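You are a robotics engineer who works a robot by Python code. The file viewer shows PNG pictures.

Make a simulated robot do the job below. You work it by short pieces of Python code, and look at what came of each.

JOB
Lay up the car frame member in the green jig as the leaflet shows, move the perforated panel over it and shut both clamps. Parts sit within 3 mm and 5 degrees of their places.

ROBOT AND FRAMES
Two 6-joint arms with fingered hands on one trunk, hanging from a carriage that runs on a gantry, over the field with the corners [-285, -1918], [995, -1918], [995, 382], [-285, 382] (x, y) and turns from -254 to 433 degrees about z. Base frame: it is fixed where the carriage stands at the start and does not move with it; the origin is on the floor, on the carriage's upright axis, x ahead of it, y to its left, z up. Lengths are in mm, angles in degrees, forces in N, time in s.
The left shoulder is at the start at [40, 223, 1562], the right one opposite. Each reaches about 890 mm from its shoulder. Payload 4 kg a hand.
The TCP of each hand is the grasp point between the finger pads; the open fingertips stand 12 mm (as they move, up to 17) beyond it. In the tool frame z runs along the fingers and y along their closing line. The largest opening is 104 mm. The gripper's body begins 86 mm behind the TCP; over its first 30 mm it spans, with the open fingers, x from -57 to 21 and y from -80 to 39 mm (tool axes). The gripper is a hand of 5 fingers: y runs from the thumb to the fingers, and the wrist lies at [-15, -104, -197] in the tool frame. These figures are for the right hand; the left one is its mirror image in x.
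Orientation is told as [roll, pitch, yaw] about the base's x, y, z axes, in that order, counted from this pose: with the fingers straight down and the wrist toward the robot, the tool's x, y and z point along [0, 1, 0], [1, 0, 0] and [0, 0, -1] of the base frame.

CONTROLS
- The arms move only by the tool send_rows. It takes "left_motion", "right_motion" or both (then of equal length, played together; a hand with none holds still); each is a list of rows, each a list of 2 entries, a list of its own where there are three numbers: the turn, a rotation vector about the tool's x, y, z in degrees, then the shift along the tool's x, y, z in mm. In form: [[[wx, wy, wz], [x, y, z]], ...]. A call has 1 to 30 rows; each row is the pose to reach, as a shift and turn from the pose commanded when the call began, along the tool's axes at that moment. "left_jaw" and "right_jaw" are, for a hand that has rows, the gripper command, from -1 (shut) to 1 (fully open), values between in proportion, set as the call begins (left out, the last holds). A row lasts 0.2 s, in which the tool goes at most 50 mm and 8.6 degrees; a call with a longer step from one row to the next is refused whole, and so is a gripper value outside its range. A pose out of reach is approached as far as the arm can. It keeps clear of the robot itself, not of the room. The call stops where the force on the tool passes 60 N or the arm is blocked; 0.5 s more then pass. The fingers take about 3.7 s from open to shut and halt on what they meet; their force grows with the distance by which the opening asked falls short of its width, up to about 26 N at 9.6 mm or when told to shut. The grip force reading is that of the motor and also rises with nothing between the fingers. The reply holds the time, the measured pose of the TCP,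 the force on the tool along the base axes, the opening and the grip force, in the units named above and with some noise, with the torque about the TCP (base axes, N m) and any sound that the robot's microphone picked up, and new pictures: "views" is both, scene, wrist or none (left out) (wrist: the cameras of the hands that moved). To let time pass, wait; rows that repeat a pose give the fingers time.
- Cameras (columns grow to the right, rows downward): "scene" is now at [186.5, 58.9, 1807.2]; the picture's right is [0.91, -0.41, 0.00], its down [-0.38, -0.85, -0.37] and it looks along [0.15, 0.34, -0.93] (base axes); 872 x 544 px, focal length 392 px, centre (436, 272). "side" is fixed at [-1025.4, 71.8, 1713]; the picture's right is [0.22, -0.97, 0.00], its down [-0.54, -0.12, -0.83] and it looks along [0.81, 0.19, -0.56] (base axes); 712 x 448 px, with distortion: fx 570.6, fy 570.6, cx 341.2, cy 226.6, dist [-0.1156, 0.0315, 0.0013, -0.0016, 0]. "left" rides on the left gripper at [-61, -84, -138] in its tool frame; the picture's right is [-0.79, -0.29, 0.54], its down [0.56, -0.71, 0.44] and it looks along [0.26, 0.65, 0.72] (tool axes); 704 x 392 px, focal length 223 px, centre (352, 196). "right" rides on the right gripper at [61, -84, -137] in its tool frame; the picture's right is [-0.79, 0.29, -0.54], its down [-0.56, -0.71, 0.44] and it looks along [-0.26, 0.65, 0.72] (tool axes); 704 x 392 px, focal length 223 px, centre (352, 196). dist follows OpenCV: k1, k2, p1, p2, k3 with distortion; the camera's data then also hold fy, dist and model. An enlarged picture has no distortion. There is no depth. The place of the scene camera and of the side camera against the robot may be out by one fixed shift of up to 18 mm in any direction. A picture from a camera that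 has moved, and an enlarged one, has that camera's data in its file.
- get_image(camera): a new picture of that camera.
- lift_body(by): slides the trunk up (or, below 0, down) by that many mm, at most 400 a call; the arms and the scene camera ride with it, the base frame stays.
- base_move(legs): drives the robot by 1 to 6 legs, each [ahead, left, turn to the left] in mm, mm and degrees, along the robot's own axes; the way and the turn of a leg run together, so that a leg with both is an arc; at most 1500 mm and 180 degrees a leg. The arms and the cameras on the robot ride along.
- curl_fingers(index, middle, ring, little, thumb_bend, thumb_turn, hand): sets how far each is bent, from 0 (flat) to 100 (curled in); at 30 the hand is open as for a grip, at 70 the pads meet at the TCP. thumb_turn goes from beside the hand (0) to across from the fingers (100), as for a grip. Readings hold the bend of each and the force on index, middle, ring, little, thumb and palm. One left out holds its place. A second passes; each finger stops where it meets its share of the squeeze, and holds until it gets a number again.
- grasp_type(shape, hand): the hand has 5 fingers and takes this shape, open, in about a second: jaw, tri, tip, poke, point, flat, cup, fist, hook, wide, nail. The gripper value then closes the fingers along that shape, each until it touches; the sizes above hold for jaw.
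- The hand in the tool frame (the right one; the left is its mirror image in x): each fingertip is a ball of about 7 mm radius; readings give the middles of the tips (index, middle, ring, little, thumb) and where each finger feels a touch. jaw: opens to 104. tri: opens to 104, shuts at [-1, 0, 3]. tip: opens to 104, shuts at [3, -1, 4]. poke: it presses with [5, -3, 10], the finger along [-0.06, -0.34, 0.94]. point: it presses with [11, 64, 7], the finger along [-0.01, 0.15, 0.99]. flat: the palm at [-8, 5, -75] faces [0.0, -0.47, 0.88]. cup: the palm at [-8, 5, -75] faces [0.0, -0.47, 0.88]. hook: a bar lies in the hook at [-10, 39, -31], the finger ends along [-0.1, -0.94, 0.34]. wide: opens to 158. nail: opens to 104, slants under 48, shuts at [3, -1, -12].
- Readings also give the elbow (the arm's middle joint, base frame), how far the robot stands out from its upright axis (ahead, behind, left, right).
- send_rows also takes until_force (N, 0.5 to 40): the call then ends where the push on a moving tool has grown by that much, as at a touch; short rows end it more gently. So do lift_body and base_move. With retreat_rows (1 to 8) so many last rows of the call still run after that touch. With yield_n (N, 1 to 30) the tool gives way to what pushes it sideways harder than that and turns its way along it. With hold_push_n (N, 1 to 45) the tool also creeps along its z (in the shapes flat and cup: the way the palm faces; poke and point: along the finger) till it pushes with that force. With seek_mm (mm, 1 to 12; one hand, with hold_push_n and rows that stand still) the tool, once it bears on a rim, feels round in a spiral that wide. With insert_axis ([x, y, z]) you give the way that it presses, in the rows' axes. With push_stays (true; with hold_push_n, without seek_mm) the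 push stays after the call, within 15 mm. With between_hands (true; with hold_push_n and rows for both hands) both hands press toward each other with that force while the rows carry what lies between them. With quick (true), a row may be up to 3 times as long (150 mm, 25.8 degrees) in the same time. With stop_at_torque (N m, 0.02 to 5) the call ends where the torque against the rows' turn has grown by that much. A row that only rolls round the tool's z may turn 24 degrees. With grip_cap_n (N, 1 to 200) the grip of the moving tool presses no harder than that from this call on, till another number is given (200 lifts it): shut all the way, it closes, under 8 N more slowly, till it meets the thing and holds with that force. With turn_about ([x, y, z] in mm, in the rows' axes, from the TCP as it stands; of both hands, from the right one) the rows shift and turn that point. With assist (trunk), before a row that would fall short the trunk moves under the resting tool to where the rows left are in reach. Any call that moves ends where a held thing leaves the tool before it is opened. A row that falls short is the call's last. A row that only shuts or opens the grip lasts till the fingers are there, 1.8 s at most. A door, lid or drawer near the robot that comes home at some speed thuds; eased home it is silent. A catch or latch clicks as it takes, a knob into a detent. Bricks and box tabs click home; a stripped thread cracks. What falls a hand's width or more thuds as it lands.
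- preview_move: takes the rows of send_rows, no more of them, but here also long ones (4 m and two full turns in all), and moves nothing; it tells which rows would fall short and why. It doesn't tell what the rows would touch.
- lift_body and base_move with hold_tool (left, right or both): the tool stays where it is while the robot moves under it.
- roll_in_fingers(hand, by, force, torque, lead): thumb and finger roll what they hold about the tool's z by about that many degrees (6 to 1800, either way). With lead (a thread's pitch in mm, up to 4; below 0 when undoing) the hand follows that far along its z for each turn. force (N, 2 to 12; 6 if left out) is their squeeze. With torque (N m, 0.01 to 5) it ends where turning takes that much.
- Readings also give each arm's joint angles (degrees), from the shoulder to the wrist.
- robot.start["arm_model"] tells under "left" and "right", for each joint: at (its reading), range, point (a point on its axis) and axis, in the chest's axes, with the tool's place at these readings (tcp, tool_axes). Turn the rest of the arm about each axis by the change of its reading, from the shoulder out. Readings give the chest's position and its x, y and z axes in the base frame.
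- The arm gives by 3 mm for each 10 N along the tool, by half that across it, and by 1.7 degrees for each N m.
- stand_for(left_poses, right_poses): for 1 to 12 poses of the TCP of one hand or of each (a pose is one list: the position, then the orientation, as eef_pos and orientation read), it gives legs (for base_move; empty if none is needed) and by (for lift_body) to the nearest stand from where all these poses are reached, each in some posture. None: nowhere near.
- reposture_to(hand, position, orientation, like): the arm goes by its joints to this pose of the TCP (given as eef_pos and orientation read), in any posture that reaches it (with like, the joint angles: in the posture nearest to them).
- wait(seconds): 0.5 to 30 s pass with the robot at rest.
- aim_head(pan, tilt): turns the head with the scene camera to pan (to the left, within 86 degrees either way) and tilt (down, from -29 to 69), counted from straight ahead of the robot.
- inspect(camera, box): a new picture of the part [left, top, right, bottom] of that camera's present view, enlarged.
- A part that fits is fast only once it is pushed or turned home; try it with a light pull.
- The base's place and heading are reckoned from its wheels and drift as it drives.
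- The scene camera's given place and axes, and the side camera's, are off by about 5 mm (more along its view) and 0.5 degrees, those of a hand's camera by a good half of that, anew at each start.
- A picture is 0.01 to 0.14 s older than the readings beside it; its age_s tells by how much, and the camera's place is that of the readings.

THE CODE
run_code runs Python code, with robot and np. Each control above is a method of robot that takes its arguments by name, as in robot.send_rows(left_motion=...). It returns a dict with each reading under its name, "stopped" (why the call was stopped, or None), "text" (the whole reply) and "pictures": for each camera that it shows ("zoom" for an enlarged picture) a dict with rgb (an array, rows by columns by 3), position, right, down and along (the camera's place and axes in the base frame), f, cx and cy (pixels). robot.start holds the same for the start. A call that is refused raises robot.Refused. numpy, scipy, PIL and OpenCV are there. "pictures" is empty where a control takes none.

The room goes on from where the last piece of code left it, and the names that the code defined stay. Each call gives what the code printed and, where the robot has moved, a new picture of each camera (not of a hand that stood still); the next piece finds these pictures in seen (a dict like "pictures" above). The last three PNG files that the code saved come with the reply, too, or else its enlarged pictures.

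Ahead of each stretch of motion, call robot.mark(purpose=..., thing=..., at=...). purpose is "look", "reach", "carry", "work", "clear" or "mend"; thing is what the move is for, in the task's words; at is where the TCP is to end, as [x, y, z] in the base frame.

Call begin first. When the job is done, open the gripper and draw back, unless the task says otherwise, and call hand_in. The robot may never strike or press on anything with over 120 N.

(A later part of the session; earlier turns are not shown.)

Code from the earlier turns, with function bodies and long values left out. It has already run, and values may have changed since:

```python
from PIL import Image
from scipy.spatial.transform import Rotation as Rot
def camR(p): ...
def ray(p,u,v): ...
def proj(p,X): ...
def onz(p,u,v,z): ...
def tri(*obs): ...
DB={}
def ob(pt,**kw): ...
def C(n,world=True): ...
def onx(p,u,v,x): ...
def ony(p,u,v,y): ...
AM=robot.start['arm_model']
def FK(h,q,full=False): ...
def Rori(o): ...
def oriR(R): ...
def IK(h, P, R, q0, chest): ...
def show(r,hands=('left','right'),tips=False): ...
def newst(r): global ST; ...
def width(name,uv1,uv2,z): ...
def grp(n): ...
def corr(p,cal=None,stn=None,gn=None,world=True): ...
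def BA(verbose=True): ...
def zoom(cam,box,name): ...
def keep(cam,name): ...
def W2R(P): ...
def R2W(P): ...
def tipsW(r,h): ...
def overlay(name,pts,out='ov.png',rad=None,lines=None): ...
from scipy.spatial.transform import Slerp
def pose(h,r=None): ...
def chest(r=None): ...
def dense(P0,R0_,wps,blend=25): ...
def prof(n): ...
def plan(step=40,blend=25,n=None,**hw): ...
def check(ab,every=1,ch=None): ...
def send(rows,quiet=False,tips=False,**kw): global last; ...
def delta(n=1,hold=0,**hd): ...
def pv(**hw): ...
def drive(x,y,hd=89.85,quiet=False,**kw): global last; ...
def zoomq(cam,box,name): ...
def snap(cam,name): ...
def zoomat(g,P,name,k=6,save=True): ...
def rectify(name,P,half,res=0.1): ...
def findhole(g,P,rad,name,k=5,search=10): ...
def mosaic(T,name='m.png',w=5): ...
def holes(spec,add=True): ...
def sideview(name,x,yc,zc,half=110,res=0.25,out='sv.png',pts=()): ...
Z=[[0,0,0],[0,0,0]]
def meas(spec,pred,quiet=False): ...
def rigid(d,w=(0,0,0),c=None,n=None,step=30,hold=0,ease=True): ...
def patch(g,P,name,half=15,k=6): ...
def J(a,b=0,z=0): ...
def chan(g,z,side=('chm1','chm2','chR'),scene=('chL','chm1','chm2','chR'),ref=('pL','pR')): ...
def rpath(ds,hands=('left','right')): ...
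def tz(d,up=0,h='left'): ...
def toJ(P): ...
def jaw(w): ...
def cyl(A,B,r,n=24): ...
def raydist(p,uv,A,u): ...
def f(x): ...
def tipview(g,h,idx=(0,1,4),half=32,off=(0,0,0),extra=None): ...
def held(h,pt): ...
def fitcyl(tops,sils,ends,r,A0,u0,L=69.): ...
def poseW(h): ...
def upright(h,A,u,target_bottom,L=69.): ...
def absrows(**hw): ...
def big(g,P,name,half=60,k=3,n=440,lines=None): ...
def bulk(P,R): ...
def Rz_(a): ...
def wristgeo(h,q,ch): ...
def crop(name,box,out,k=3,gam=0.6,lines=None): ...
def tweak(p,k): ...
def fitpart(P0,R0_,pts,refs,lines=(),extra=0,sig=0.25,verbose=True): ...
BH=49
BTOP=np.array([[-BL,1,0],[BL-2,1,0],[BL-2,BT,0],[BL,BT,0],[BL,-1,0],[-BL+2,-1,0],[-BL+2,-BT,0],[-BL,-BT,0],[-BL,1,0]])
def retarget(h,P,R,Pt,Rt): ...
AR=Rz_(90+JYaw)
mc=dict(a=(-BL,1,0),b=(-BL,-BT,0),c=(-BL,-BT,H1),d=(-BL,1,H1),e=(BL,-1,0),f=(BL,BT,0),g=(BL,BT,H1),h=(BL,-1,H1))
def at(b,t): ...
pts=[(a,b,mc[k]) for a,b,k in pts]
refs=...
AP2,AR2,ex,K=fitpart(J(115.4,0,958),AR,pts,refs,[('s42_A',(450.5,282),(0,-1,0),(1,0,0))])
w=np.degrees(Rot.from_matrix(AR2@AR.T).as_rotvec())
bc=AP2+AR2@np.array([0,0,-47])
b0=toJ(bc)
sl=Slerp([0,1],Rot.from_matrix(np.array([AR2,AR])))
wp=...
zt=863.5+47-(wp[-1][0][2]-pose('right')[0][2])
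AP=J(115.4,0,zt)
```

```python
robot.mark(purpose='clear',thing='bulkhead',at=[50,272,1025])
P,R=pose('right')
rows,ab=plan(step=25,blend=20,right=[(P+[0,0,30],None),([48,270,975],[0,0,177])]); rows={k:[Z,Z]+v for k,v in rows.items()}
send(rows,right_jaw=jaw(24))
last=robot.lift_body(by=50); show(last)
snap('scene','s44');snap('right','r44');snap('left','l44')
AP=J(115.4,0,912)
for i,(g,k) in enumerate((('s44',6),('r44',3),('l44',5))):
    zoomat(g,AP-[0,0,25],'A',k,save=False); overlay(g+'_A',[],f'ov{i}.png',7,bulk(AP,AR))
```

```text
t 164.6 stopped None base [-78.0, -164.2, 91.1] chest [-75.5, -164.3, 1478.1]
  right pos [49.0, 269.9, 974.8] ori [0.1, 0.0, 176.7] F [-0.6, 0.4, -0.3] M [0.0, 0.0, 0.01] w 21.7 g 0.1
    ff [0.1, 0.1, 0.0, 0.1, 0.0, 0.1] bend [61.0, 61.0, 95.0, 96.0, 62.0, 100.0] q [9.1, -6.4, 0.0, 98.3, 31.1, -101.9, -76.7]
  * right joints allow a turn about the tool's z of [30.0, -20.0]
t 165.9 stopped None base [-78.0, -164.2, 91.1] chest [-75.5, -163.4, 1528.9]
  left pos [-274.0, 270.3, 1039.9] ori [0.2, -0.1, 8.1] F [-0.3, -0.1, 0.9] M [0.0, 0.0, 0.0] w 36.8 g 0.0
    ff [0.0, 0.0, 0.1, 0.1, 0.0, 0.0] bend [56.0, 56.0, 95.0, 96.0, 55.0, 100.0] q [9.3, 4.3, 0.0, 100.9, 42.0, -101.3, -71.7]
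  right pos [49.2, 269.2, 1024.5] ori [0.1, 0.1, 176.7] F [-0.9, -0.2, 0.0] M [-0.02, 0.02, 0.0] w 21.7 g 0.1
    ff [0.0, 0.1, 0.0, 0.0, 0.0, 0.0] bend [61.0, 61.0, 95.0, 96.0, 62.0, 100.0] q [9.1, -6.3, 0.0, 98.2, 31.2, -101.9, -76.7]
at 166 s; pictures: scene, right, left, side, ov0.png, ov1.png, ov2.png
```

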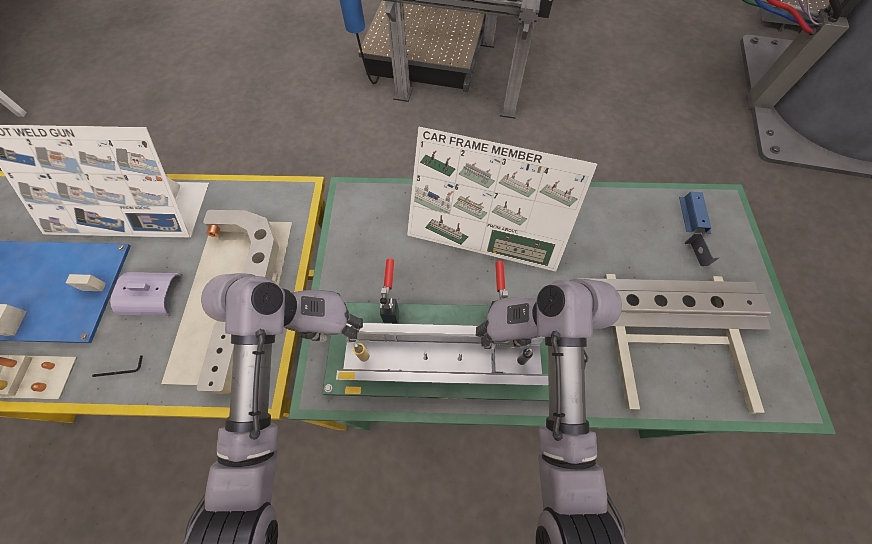

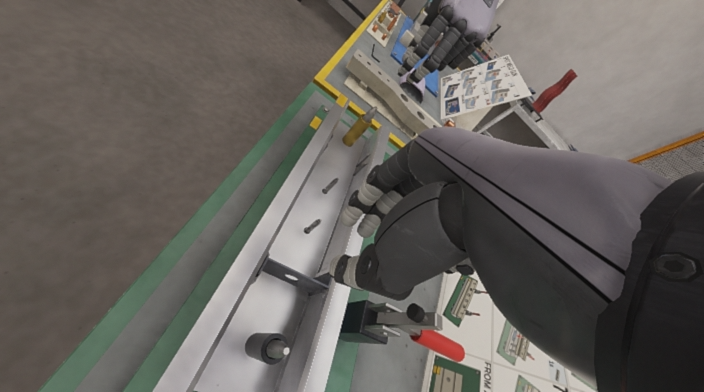

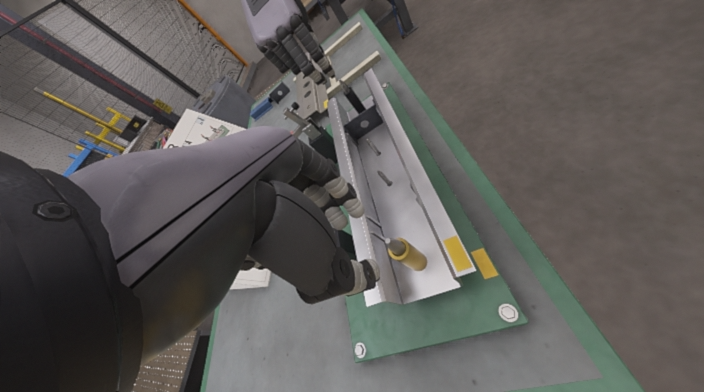

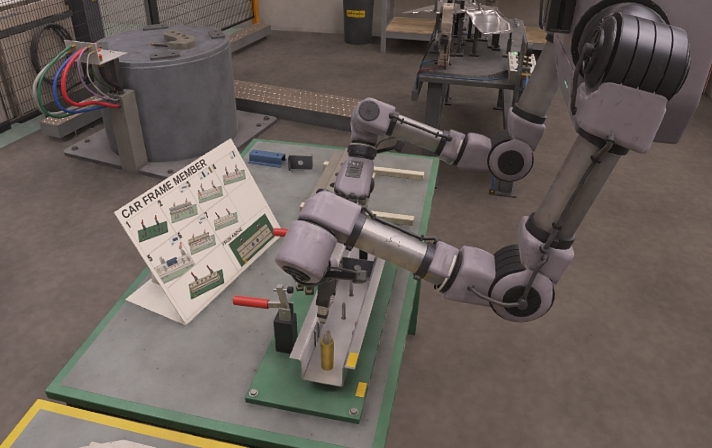

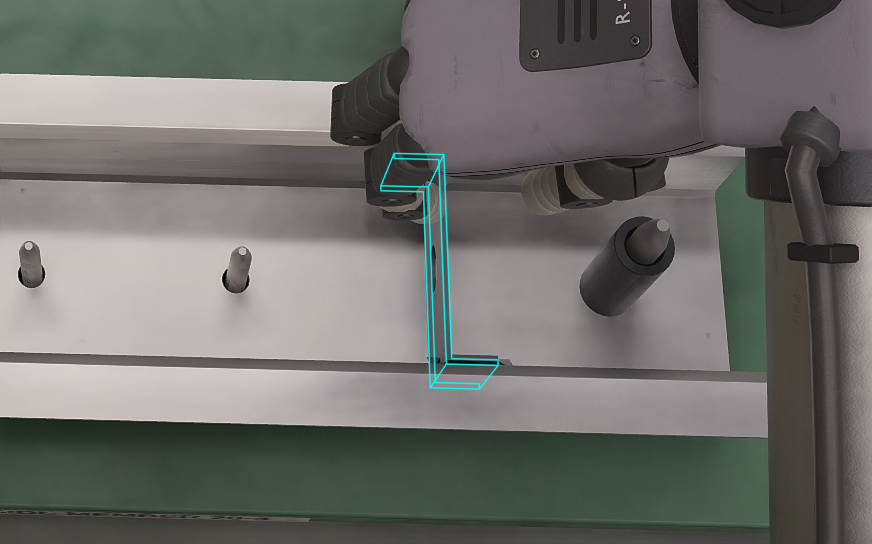

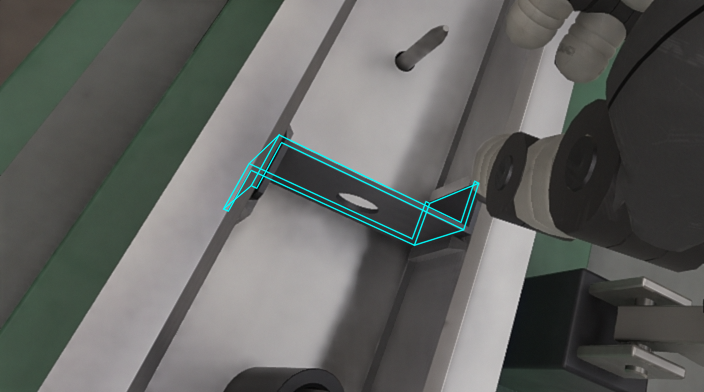

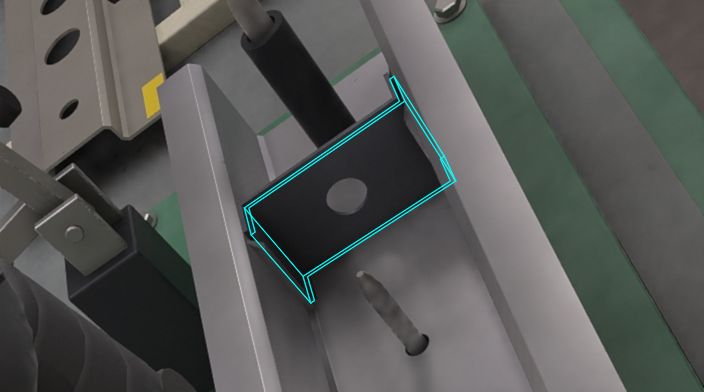

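```python
show(last)
```

```text
t 165.9 stopped None base [-78.0, -164.2, 91.1] chest [-75.5, -163.4, 1528.9]
  left pos [-274.0, 270.3, 1039.9] ori [0.2, -0.1, 8.1] F [-0.3, -0.1, 0.9] M [0.0, 0.0, 0.0] w 36.8 g 0.0
    ff [0.0, 0.0, 0.1, 0.1, 0.0, 0.0] bend [56.0, 56.0, 95.0, 96.0, 55.0, 100.0] q [9.3, 4.3, 0.0, 100.9, 42.0, -101.3, -71.7]
  right pos [49.2, 269.2, 1024.5] ori [0.1, 0.1, 176.7] F [-0.9, -0.2, 0.0] M [-0.02, 0.02, 0.0] w 21.7 g 0.1
    ff [0.0, 0.1, 0.0, 0.0, 0.0, 0.0] bend [61.0, 61.0, 95.0, 96.0, 62.0, 100.0] q [9.1, -6.3, 0.0, 98.2, 31.2, -101.9, -76.7]
at 166 s; pictures: none, as the robot has not moved
```

```python
snap('scene','s45'); snap('side','d45')
Image.fromarray(DB['s45']['rgb']).save('a.png'); Image.fromarray(DB['d45']['rgb']).save('b.png')
print(mc, BTOP, BH)
```

```text
{'a': (-39.2, 1, 0), 'b': (-39.2, -17.85, 0), 'c': (-39.2, -17.85, -47), 'd': (-39.2, 1, -47), 'e': (39.2, -1, 0), 'f': (39.2, 17.85, 0), 'g': (39.2, 17.85, -47), 'h': (39.2, -1, -47)} [[-39.2    1.     0.  ]
 [ 37.2    1.     0.  ]
 [ 37.2   17.85   0.  ]
 [ 39.2   17.85   0.  ]
 [ 39.2   -1.     0.  ]
 [-37.2   -1.     0.  ]
 [-37.2  -17.85   0.  ]
 [-39.2  -17.85   0.  ]
 [-39.2    1.     0.  ]] 49
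at 166 s; pictures: a.png, b.png
```

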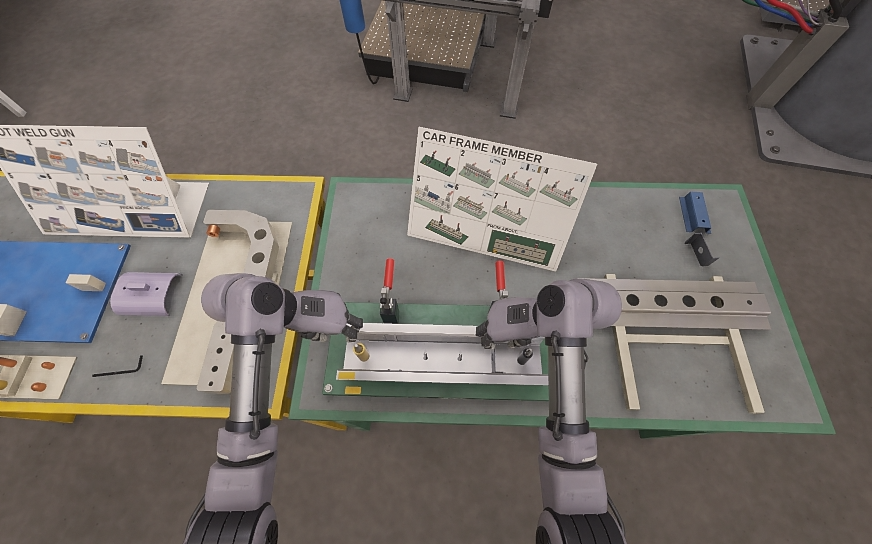

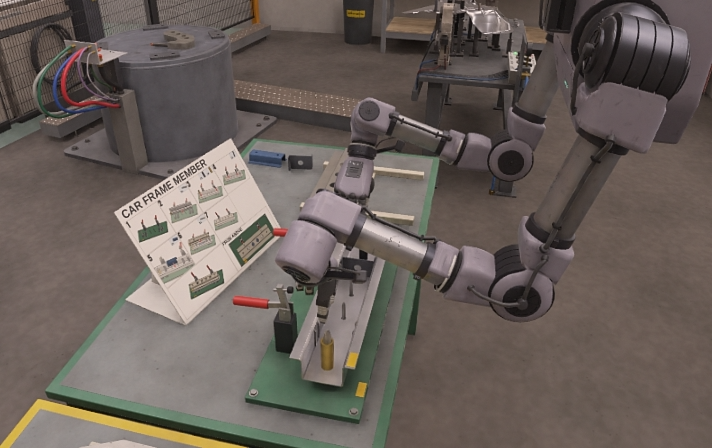

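```python
zoom('scene',[400,165,500,228],'s45_l5'); zoom('scene',[480,215,580,278],'s45_top'); zoom('scene',[630,180,780,274],'s45_parts')
```

```text
at 166 s; pictures: s45_l5.png, s45_top.png, s45_parts.png
```

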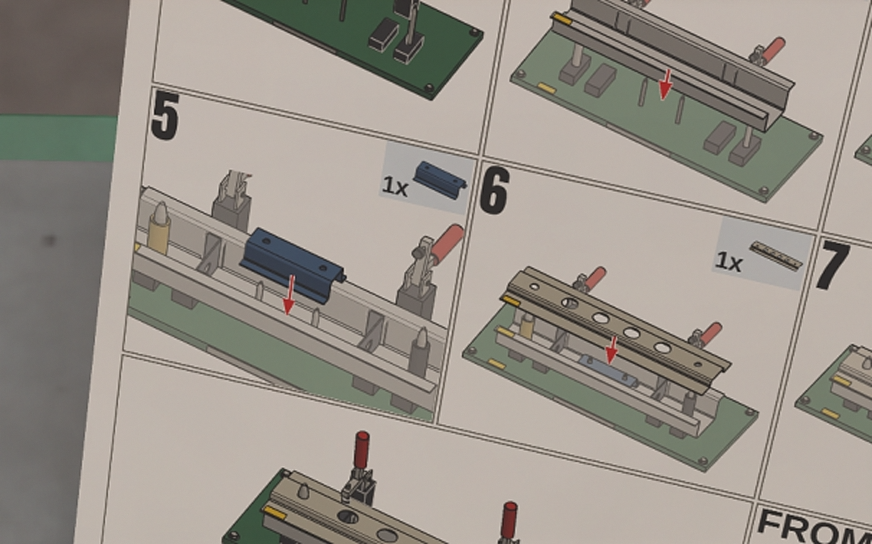

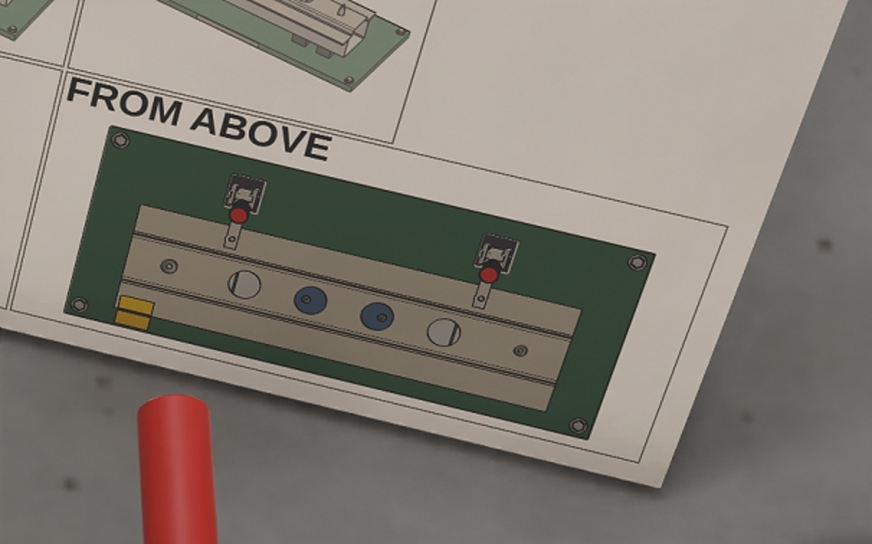

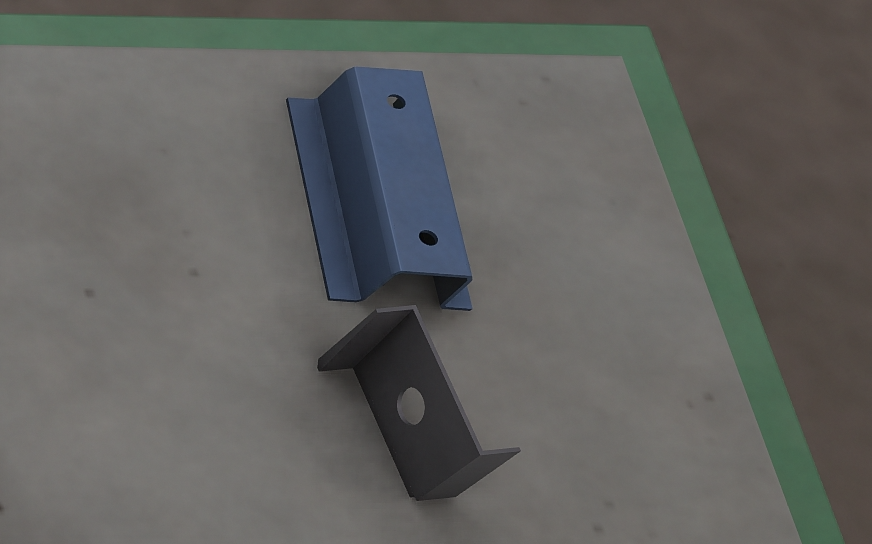

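```python
robot.mark(purpose='reach',thing='second bulkhead',at=[628.5,585,865])
drive(815,150,90)
snap('scene','s46'); snap('left','l46'); snap('side','d46')
Bc=np.array([628.5,585,872.]); RB=Rz_(98)
for g in('s46','l46'):
    zoomat(g,Bc-[0,0,20],'B',5 if g[0]=='s' else 3,save=False); overlay(g+'_B',[],g+'_Bo.png',lines=bulk(Bc,RB))
```

```text
t 171.1 stopped None base [830.8, 140.7, 89.0] chest [831.9, 141.9, 1527.5]
  left pos [647.1, 582.2, 1039.7] ori [0.2, 0.0, 6.4] F [0.9, -0.2, -0.3] M [-0.03, -0.02, 0.05] w 36.8 g 0.0
    ff [0.1, 0.0, 0.1, 0.0, 0.0, 0.0] bend [56.0, 56.0, 95.0, 96.0, 55.0, 100.0] q [9.3, 4.3, 0.0, 100.9, 42.0, -101.3, -71.7]
  right pos [967.7, 572.2, 1024.9] ori [0.2, 0.2, 175.1] F [0.4, 0.2, 0.1] M [-0.01, 0.03, 0.01] w 21.7 g 0.0
    ff [0.1, 0.0, 0.0, 0.1, 0.0, 0.0] bend [61.0, 61.0, 95.0, 96.0, 62.0, 100.0] q [9.1, -6.3, 0.0, 98.3, 31.2, -101.9, -76.7]
at 171 s; pictures: scene, right, left, side, s46_Bo.png, l46_Bo.png
```

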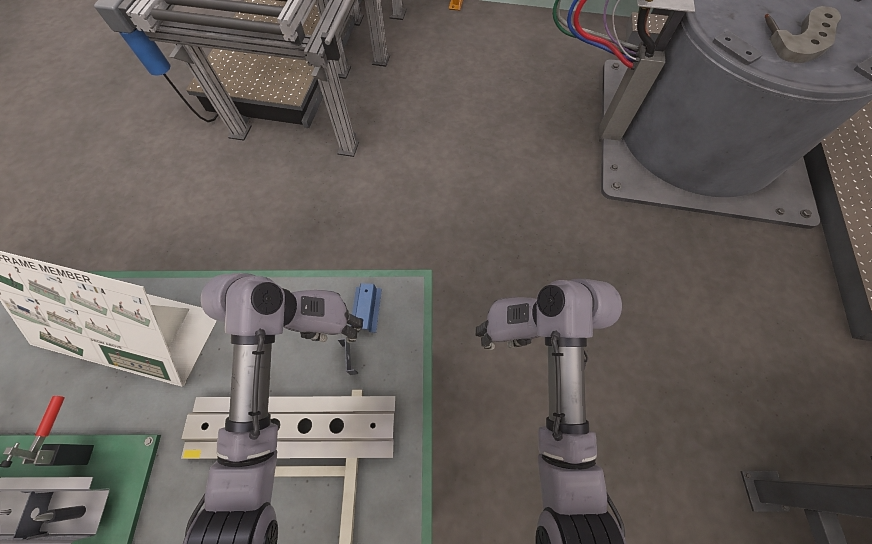

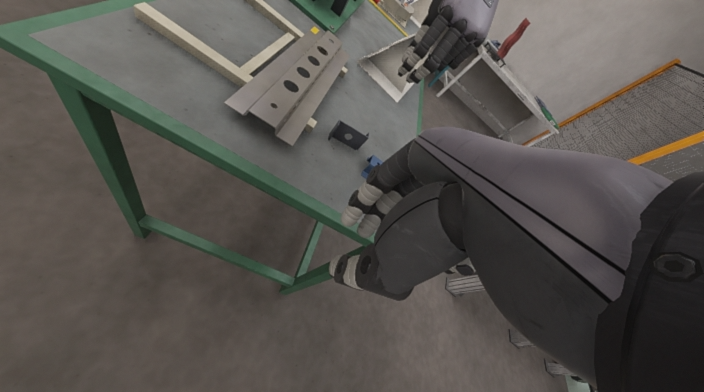

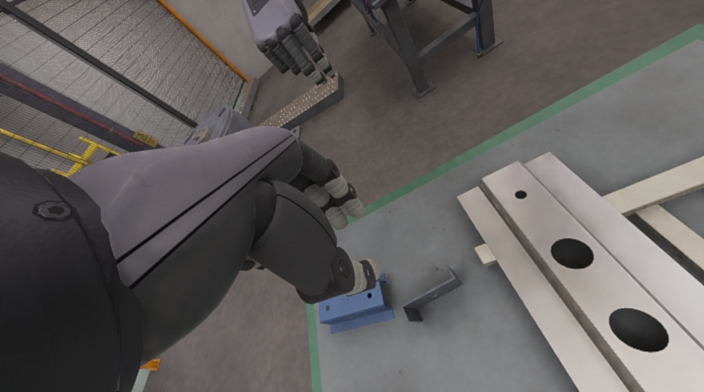

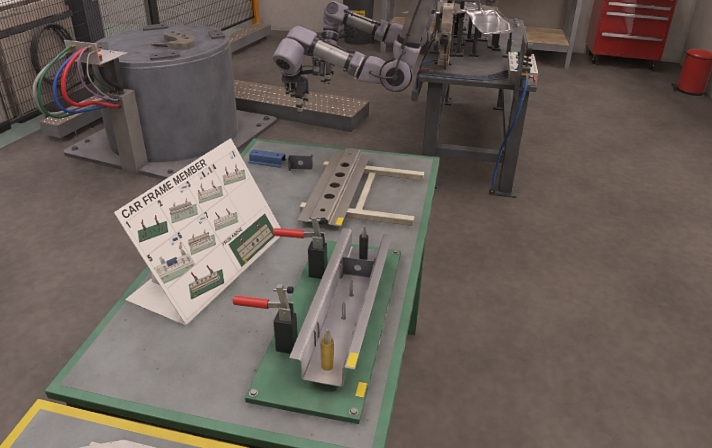

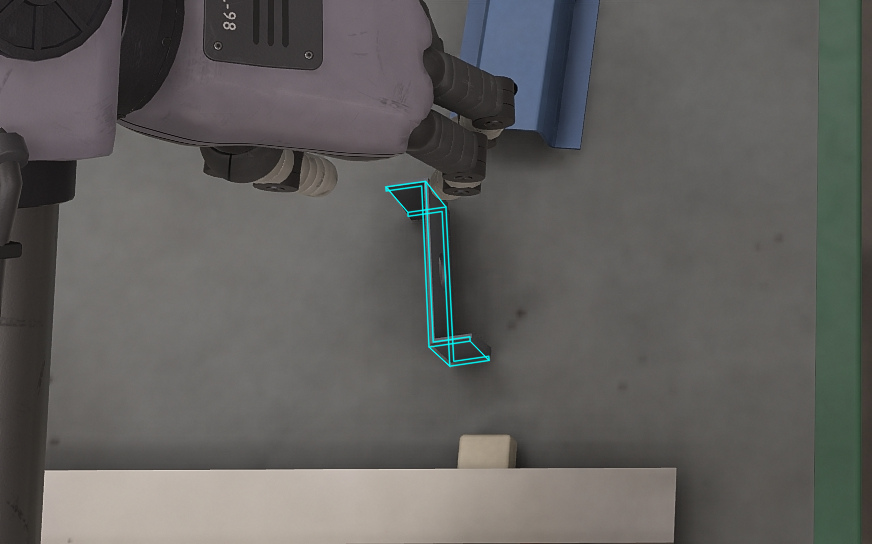

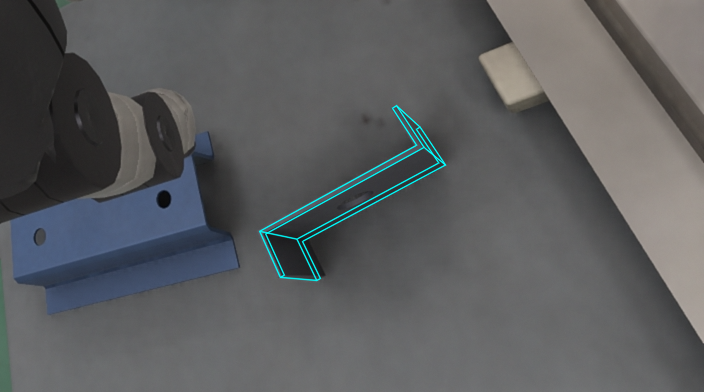

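```python
G=W2R([628.2,585.0,864.8])
rows,ab=plan(step=38,left=[(G+[0,0,70],[0,0,8]),(G,[0,0,8])]); check(ab,3)
print(robot.preview_move(**rows)['text'][:300])
send(rows,tips=True,left_jaw=jaw(18),grip_cap_n=14)
snap('scene','s47'); snap('left','l47'); snap('side','d47'); snap('right','r47')
zoomat('l47',Bc-[0,0,10],'B',3); zoomat('r47',Bc,'B',6); zoomat('s47',Bc,'B',6)
```

```text
left 0 [ 645.  583. 1027.] [   9.    4.    0.   99.   42. -100.  -73.] 0.0
left 3 [630. 585. 937.] [ 10.   5.   0.  81.  42. -86. -83.] 0.0
left 6 [629. 585. 865.] [ 15.   5.   0.  60.  43. -75. -94.] 0.0
every row is in reach
left fingertips at the last pose, as now bent (base frame): [[654.0, 581.0, 861.0], [652.0, 598.0, 861.0], [618.0, 610.0, 920.0], [613.0, 625.0, 927.0], [603.0, 582.0, 862.0]]
t 172.9 stopped None base [831.0, 140.7, 89.0] chest [832.1, 141.9, 1527.5]
  left pos [627.2, 583.9, 864.0] ori [-0.1, -0.3, 7.9] F [-0.6, -0.5, 0.6] M [-0.04, -0.02, -0.03] w 17.9 g 0.0
    ff [0.0, 0.0, 0.0, 0.0, 0.0, 0.0] bend [63.0, 64.0, 95.0, 96.0, 63.0, 100.0] q [15.3, 4.9, 0.0, 60.1, 43.6, -74.9, -94.3]
    tips [[-6.9, 16.3, 3.8], [10.5, 14.9, 2.9], [26.0, -6.3, -54.7], [41.6, -9.8, -61.1], [-0.2, -17.2, 2.3]]
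  * left joints allow a turn about the tool's z of [40.0, -100.0]
at 173 s; pictures: scene, left, side, l47_B.png, r47_B.png, s47_B.png
```

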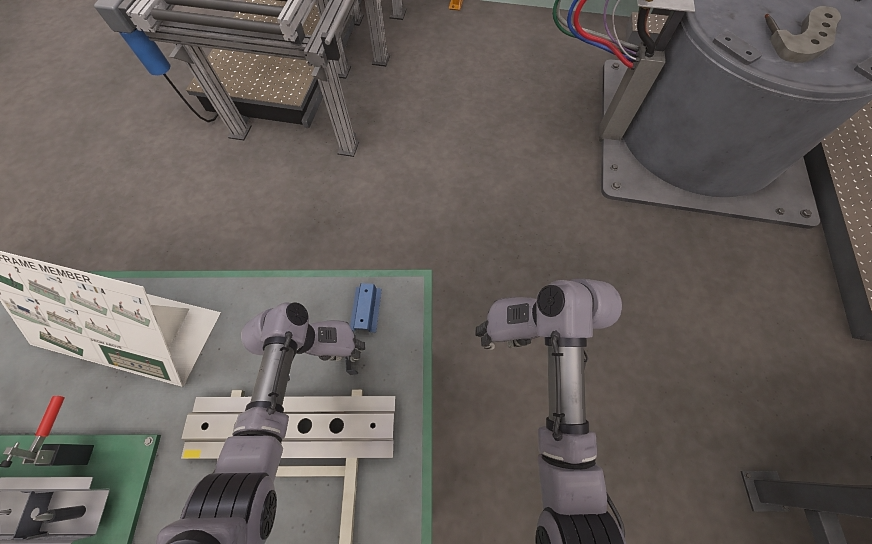

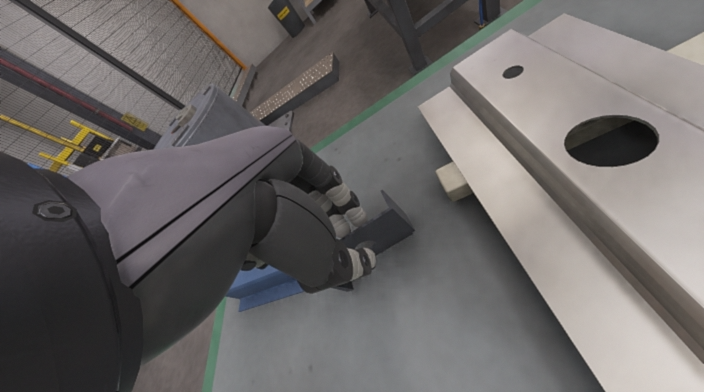

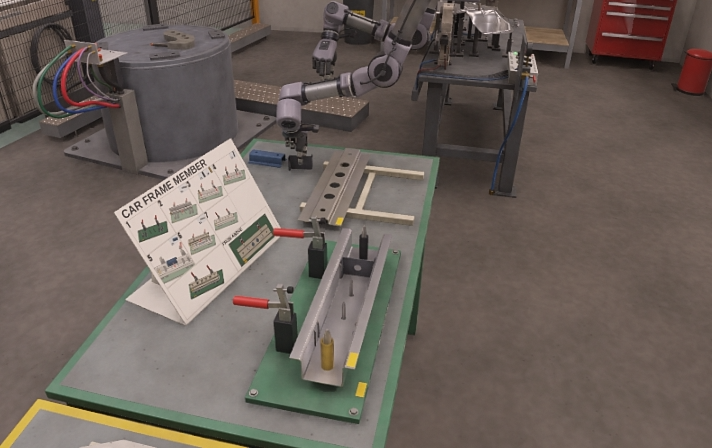

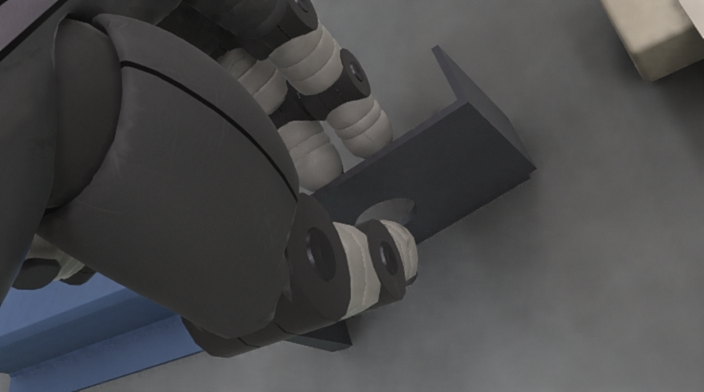

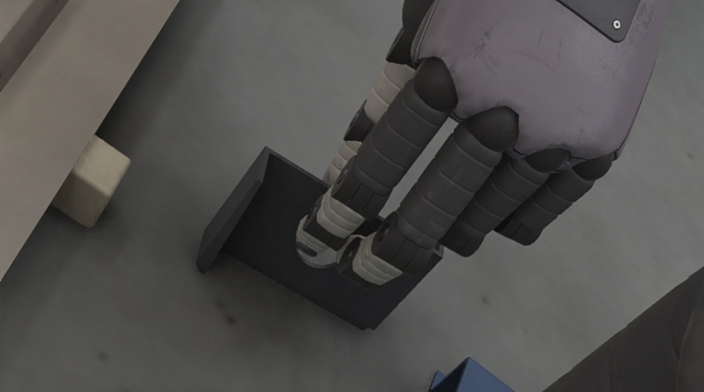

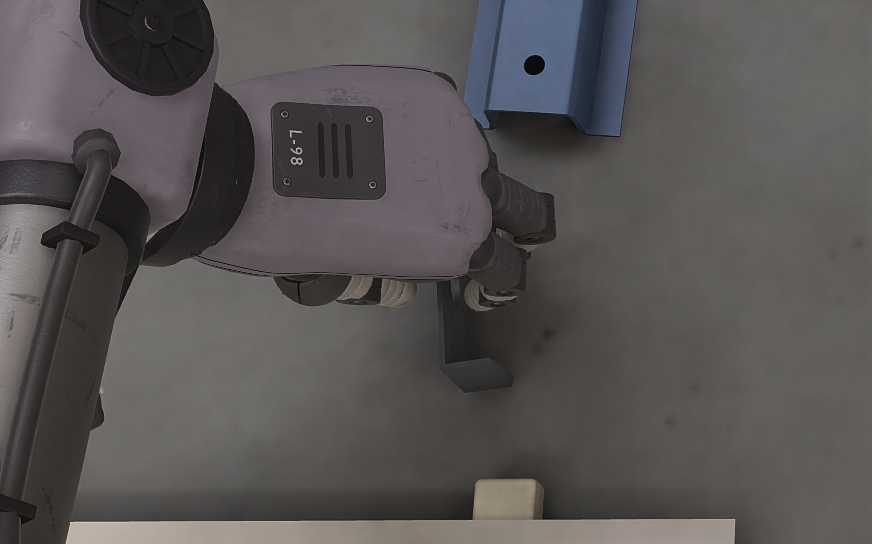

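```python
send(delta(n=1,hold=4,left=[1.3,0.3,0.9]),tips=True,left_jaw=-1,grip_cap_n=14)
snap('scene','s48'); snap('left','l48'); snap('right','r48')
zoomat('l48',Bc-[0,0,10],'B',3); zoomat('r48',Bc,'B',6); zoomat('s48',Bc,'B',6)
```

```text
t 174.4 stopped None base [831.0, 140.8, 89.0] chest [832.1, 142.0, 1527.5]
  left pos [628.7, 585.0, 866.1] ori [-0.1, -0.3, 7.9] F [-0.3, -0.1, -0.6] M [0.02, -0.02, 0.02] w 0.0 g 14.3
    ff [6.9, 5.2, 0.1, 0.1, 12.0, 0.0] bend [70.0, 70.0, 97.0, 98.0, 71.0, 100.0] q [15.2, 4.7, 0.0, 60.5, 43.2, -75.1, -93.9]
    tips [[-6.6, 6.1, 4.2], [10.5, 6.1, 3.4], [25.5, -7.5, -58.2], [41.8, -10.1, -64.8], [-0.5, -6.4, 2.3]]
  * left_mean force [0.09, 0.1, 0.5]
  * left_touch [[-5.9, 0.9, 4.3], [10.0, 1.8, 2.8], None, None, [0.5, -0.8, 3.6]]
  * right_mean force [-0.12, 0.31, 0.07]
  * left joints allow a turn about the tool's z of [40.0, -100.0]
at 174 s; pictures: scene, left, side, l48_B.png, r48_B.png, s48_B.png
```

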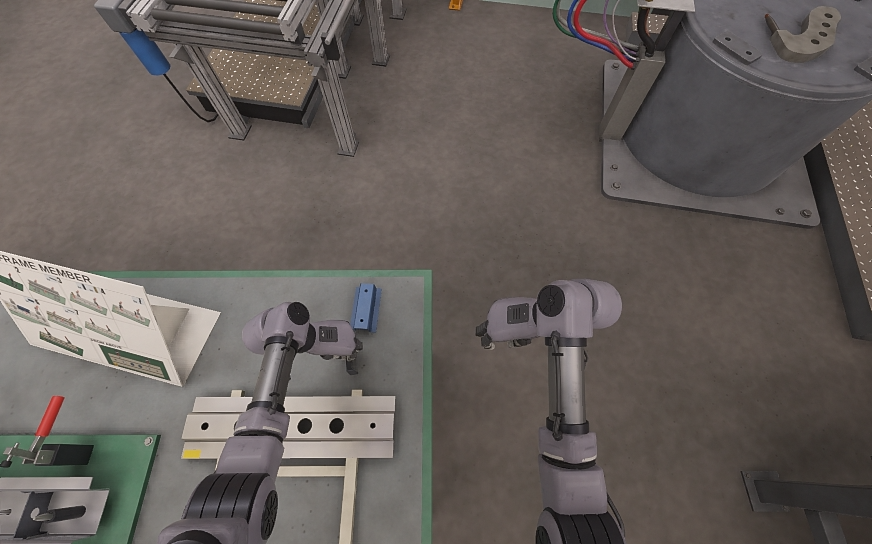

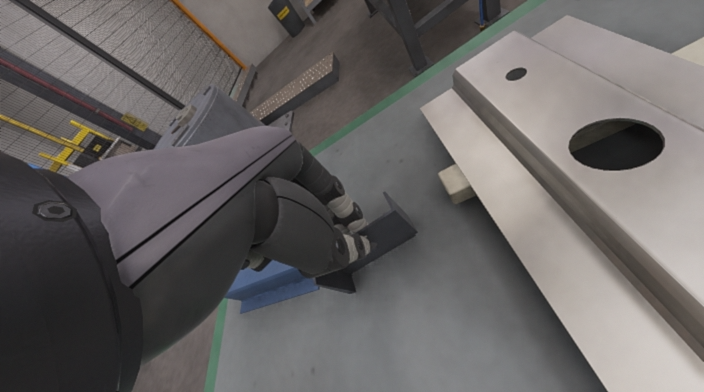

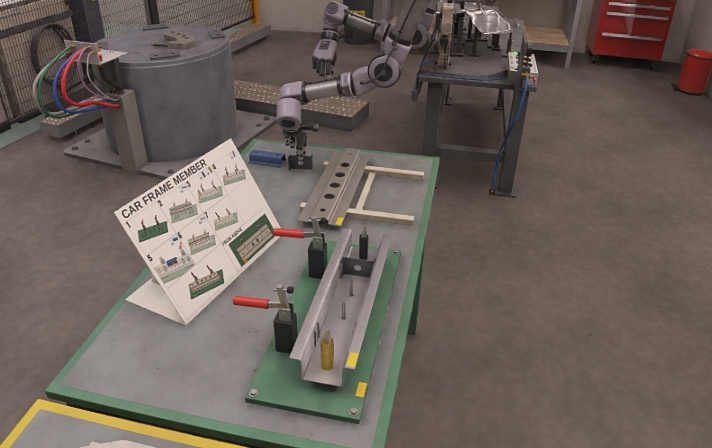

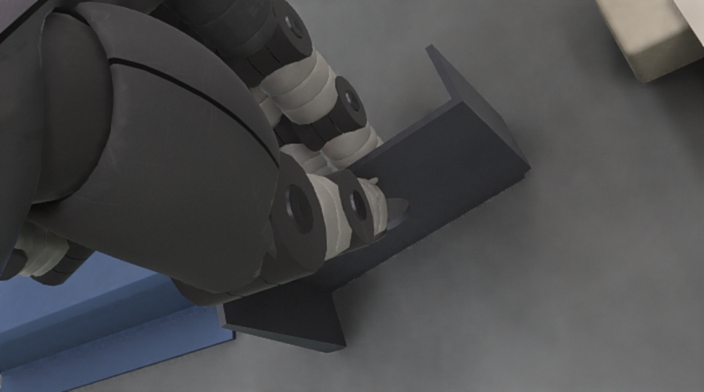

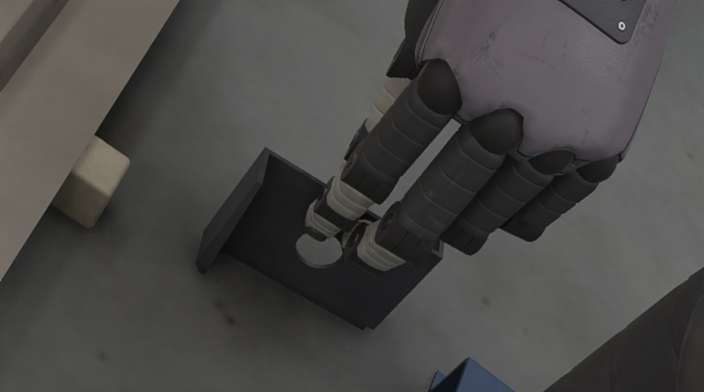

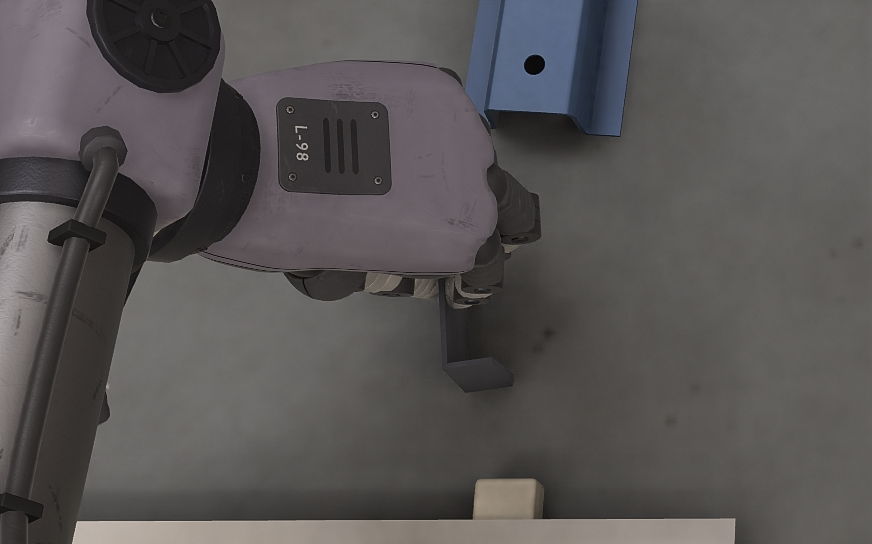

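```python
print(AM['left']['range'])
c=chest()
def rel(ahead,left,z,c=None):
    c=chest() if c is None else c; a=np.radians(c[3]); return np.array([c[0]+ahead*np.cos(a)-left*np.sin(a),c[1]+ahead*np.sin(a)+left*np.cos(a),z])
for ah,z in((320,1080),(350,1075),(370,1070),(340,1060)):
    print(ah,z,IK('left',rel(ah,150,z),Rori([0,0,0]),last['left_joint angles'],c), pv(left=[(rel(ah,150,z),[0,0,-1])])['text'][:90].split('\n')[0])
for ah,lat in((400,206),(430,206),(470,206),(520,206),(430,218),(470,218),(520,180)):
    print(ah,lat,IK('right',rel(ah,-lat,912),Rori([0,0,89]),last['right_joint angles'],c), pv(right=[(rel(ah,-lat,1000),[0,0,89]),(rel(ah,-lat,912),[0,0,89])])['text'][:200].split('\n')[0])
```

```text
[[-66.0, 170.0], [-23.0, 147.0], [0.0, 0.0], [2.0, 144.0], [-164.0, 164.0], [-115.0, 115.0], [-172.0, 172.0]]
320 1080 (array([  -6.17,   -4.81,    0.  ,  126.51,   36.24, -115.  ,  -72.55]), 0.815077744457051) every row is in reach
350 1075 (array([  -1.41,   -4.44,    0.  ,  120.72,   36.12, -114.06,  -72.82]), 1.406775288710997e-13) every row is in reach
370 1070 (array([   1.56,   -4.07,    0.  ,  116.46,   36.14, -112.79,  -73.33]), 2.0039013153363404e-12) every row is in reach
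340 1060 (array([  -3.69,   -4.51,    0.  ,  120.19,   35.39, -111.9 ,  -74.76]), 3.241126018318168e-13) every row is in reach
400 206 (array([-12.45, -10.47,   0.  ,  92.88, -10.22, -43.38,  -0.23]), 7.345536844637956e-13) right hand would fall short: row 1, 2 (row 1: the arm would meet the robot's body; short by 13.0 mm and 13.0 degrees; another posture of the arm reaches the last pose; with assist the robot looks for 
430 206 (array([ -7.62,  -9.81,   0.  ,  88.45, -10.4 , -43.85,   0.91]), 5.277680286379007e-13) right hand would fall short: row 1 (row 1: the arm would meet the robot's body; short by 7.0 mm and 8.0 degrees; another posture of the arm reaches the last pose; with assist the robot looks for a pla
470 206 (array([ -1.04,  -8.95,   0.  ,  81.68, -10.52, -43.75,   2.39]), 5.43578074356125e-13) every row is in reach
520 206 (array([  7.57,  -7.95,   0.  ,  71.52, -10.63, -42.32,   4.27]), 1.234756588664274e-12) every row is in reach
430 218 (array([ -7.64,  -8.04,   0.  ,  88.84,  -8.51, -44.2 ,   0.76]), 3.223936132534607e-13) every row is in reach
470 218 (array([ -1.06,  -7.33,   0.  ,  82.08,  -8.62, -44.09,   1.97]), 3.6235505553594745e-13) every row is in reach
520 180 (array([  7.68, -11.  ,   0.  ,  70.33, -14.87, -41.49,   6.11]), 2.53109797005803e-12) right hand would fall short: row 1, 2 (row 1: the arm would meet the robot's body; short by 19.0 mm and 16.0 degrees; another posture of the arm reaches the last pose; with assist the robot looks for
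at 174 s; pictures: scene, side
```

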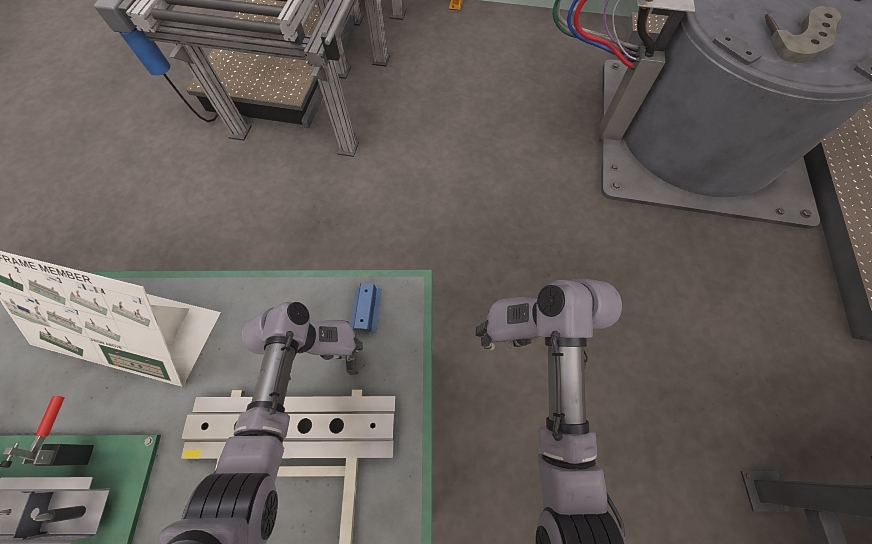

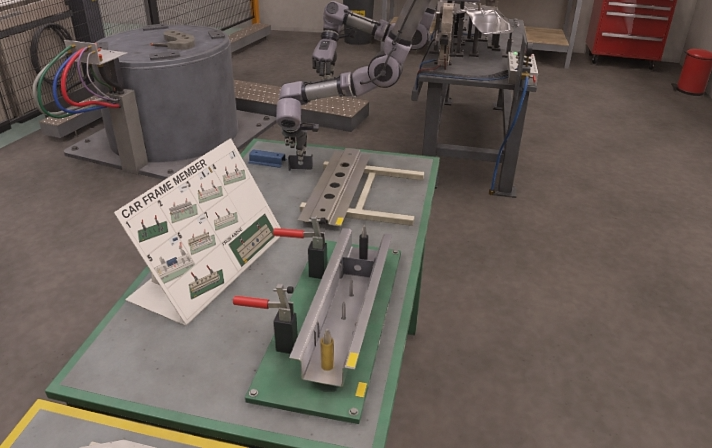

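```python
P=pose('left')[0]; T=rel(355,150,1068)
robot.mark(purpose='carry',thing='second bulkhead',at=T.tolist())
rows,ab=plan(step=38,left=[(P+[0,0,90],None),(T,[0,0,-1])]); check(ab,3)
print(robot.preview_move(**rows)['text'][:100])
send(rows,tips=True)
snap('scene','s49'); snap('left','l49'); snap('right','r49')
Pb=held('left',[0,0,15])
zoomat('l49',Pb,'B',3); zoomat('r49',Pb,'B',6); zoomat('s49',Pb,'B',6)
```

```text
left 0 [629. 585. 881.] [ 14.   5.   0.  66.  43. -78. -91.] 0.0
left 3 [640. 567. 979.] [  7.   5.   0.  93.  42. -94. -79.] 0.0
left 6 [ 680.  507. 1057.] [  -0.   -3.    0.  116.   37. -111.  -74.] 0.0
left 7 [ 686.  499. 1068.] [  -1.   -4.    0.  119.   36. -113.  -74.] 0.0
every row is in reach
left fingertips at the last pose, as now bent (base frame): [[694.0, 493.0, 10
t 176.5 stopped None base [831.0, 140.8, 89.0] chest [832.1, 142.0, 1527.5]
  left pos [688.3, 499.8, 1069.1] ori [0.1, 0.5, -0.6] F [1.0, -0.1, -1.3] M [-0.03, 0.0, 0.03] w 0.0 g 13.9
    ff [7.5, 5.1, 0.0, 0.0, 12.3, 0.0] bend [70.0, 71.0, 100.0, 100.0, 71.0, 100.0] q [-0.6, -5.2, 0.0, 118.5, 34.5, -113.5, -74.7]
    tips [[-5.9, 5.3, 4.0], [9.3, 5.4, 2.9], [27.5, -4.8, -64.9], [43.2, -7.1, -70.8], [-0.1, -6.8, 3.2]]
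  * left_touch [[-6.3, 0.8, 4.5], [10.4, 1.2, 2.7], None, None, [0.0, -1.5, 2.8]]
  * left joints allow a turn about the tool's z of [0.0, -30.0]
at 177 s; pictures: scene, left, side, l49_B.png, r49_B.png, s49_B.png
```

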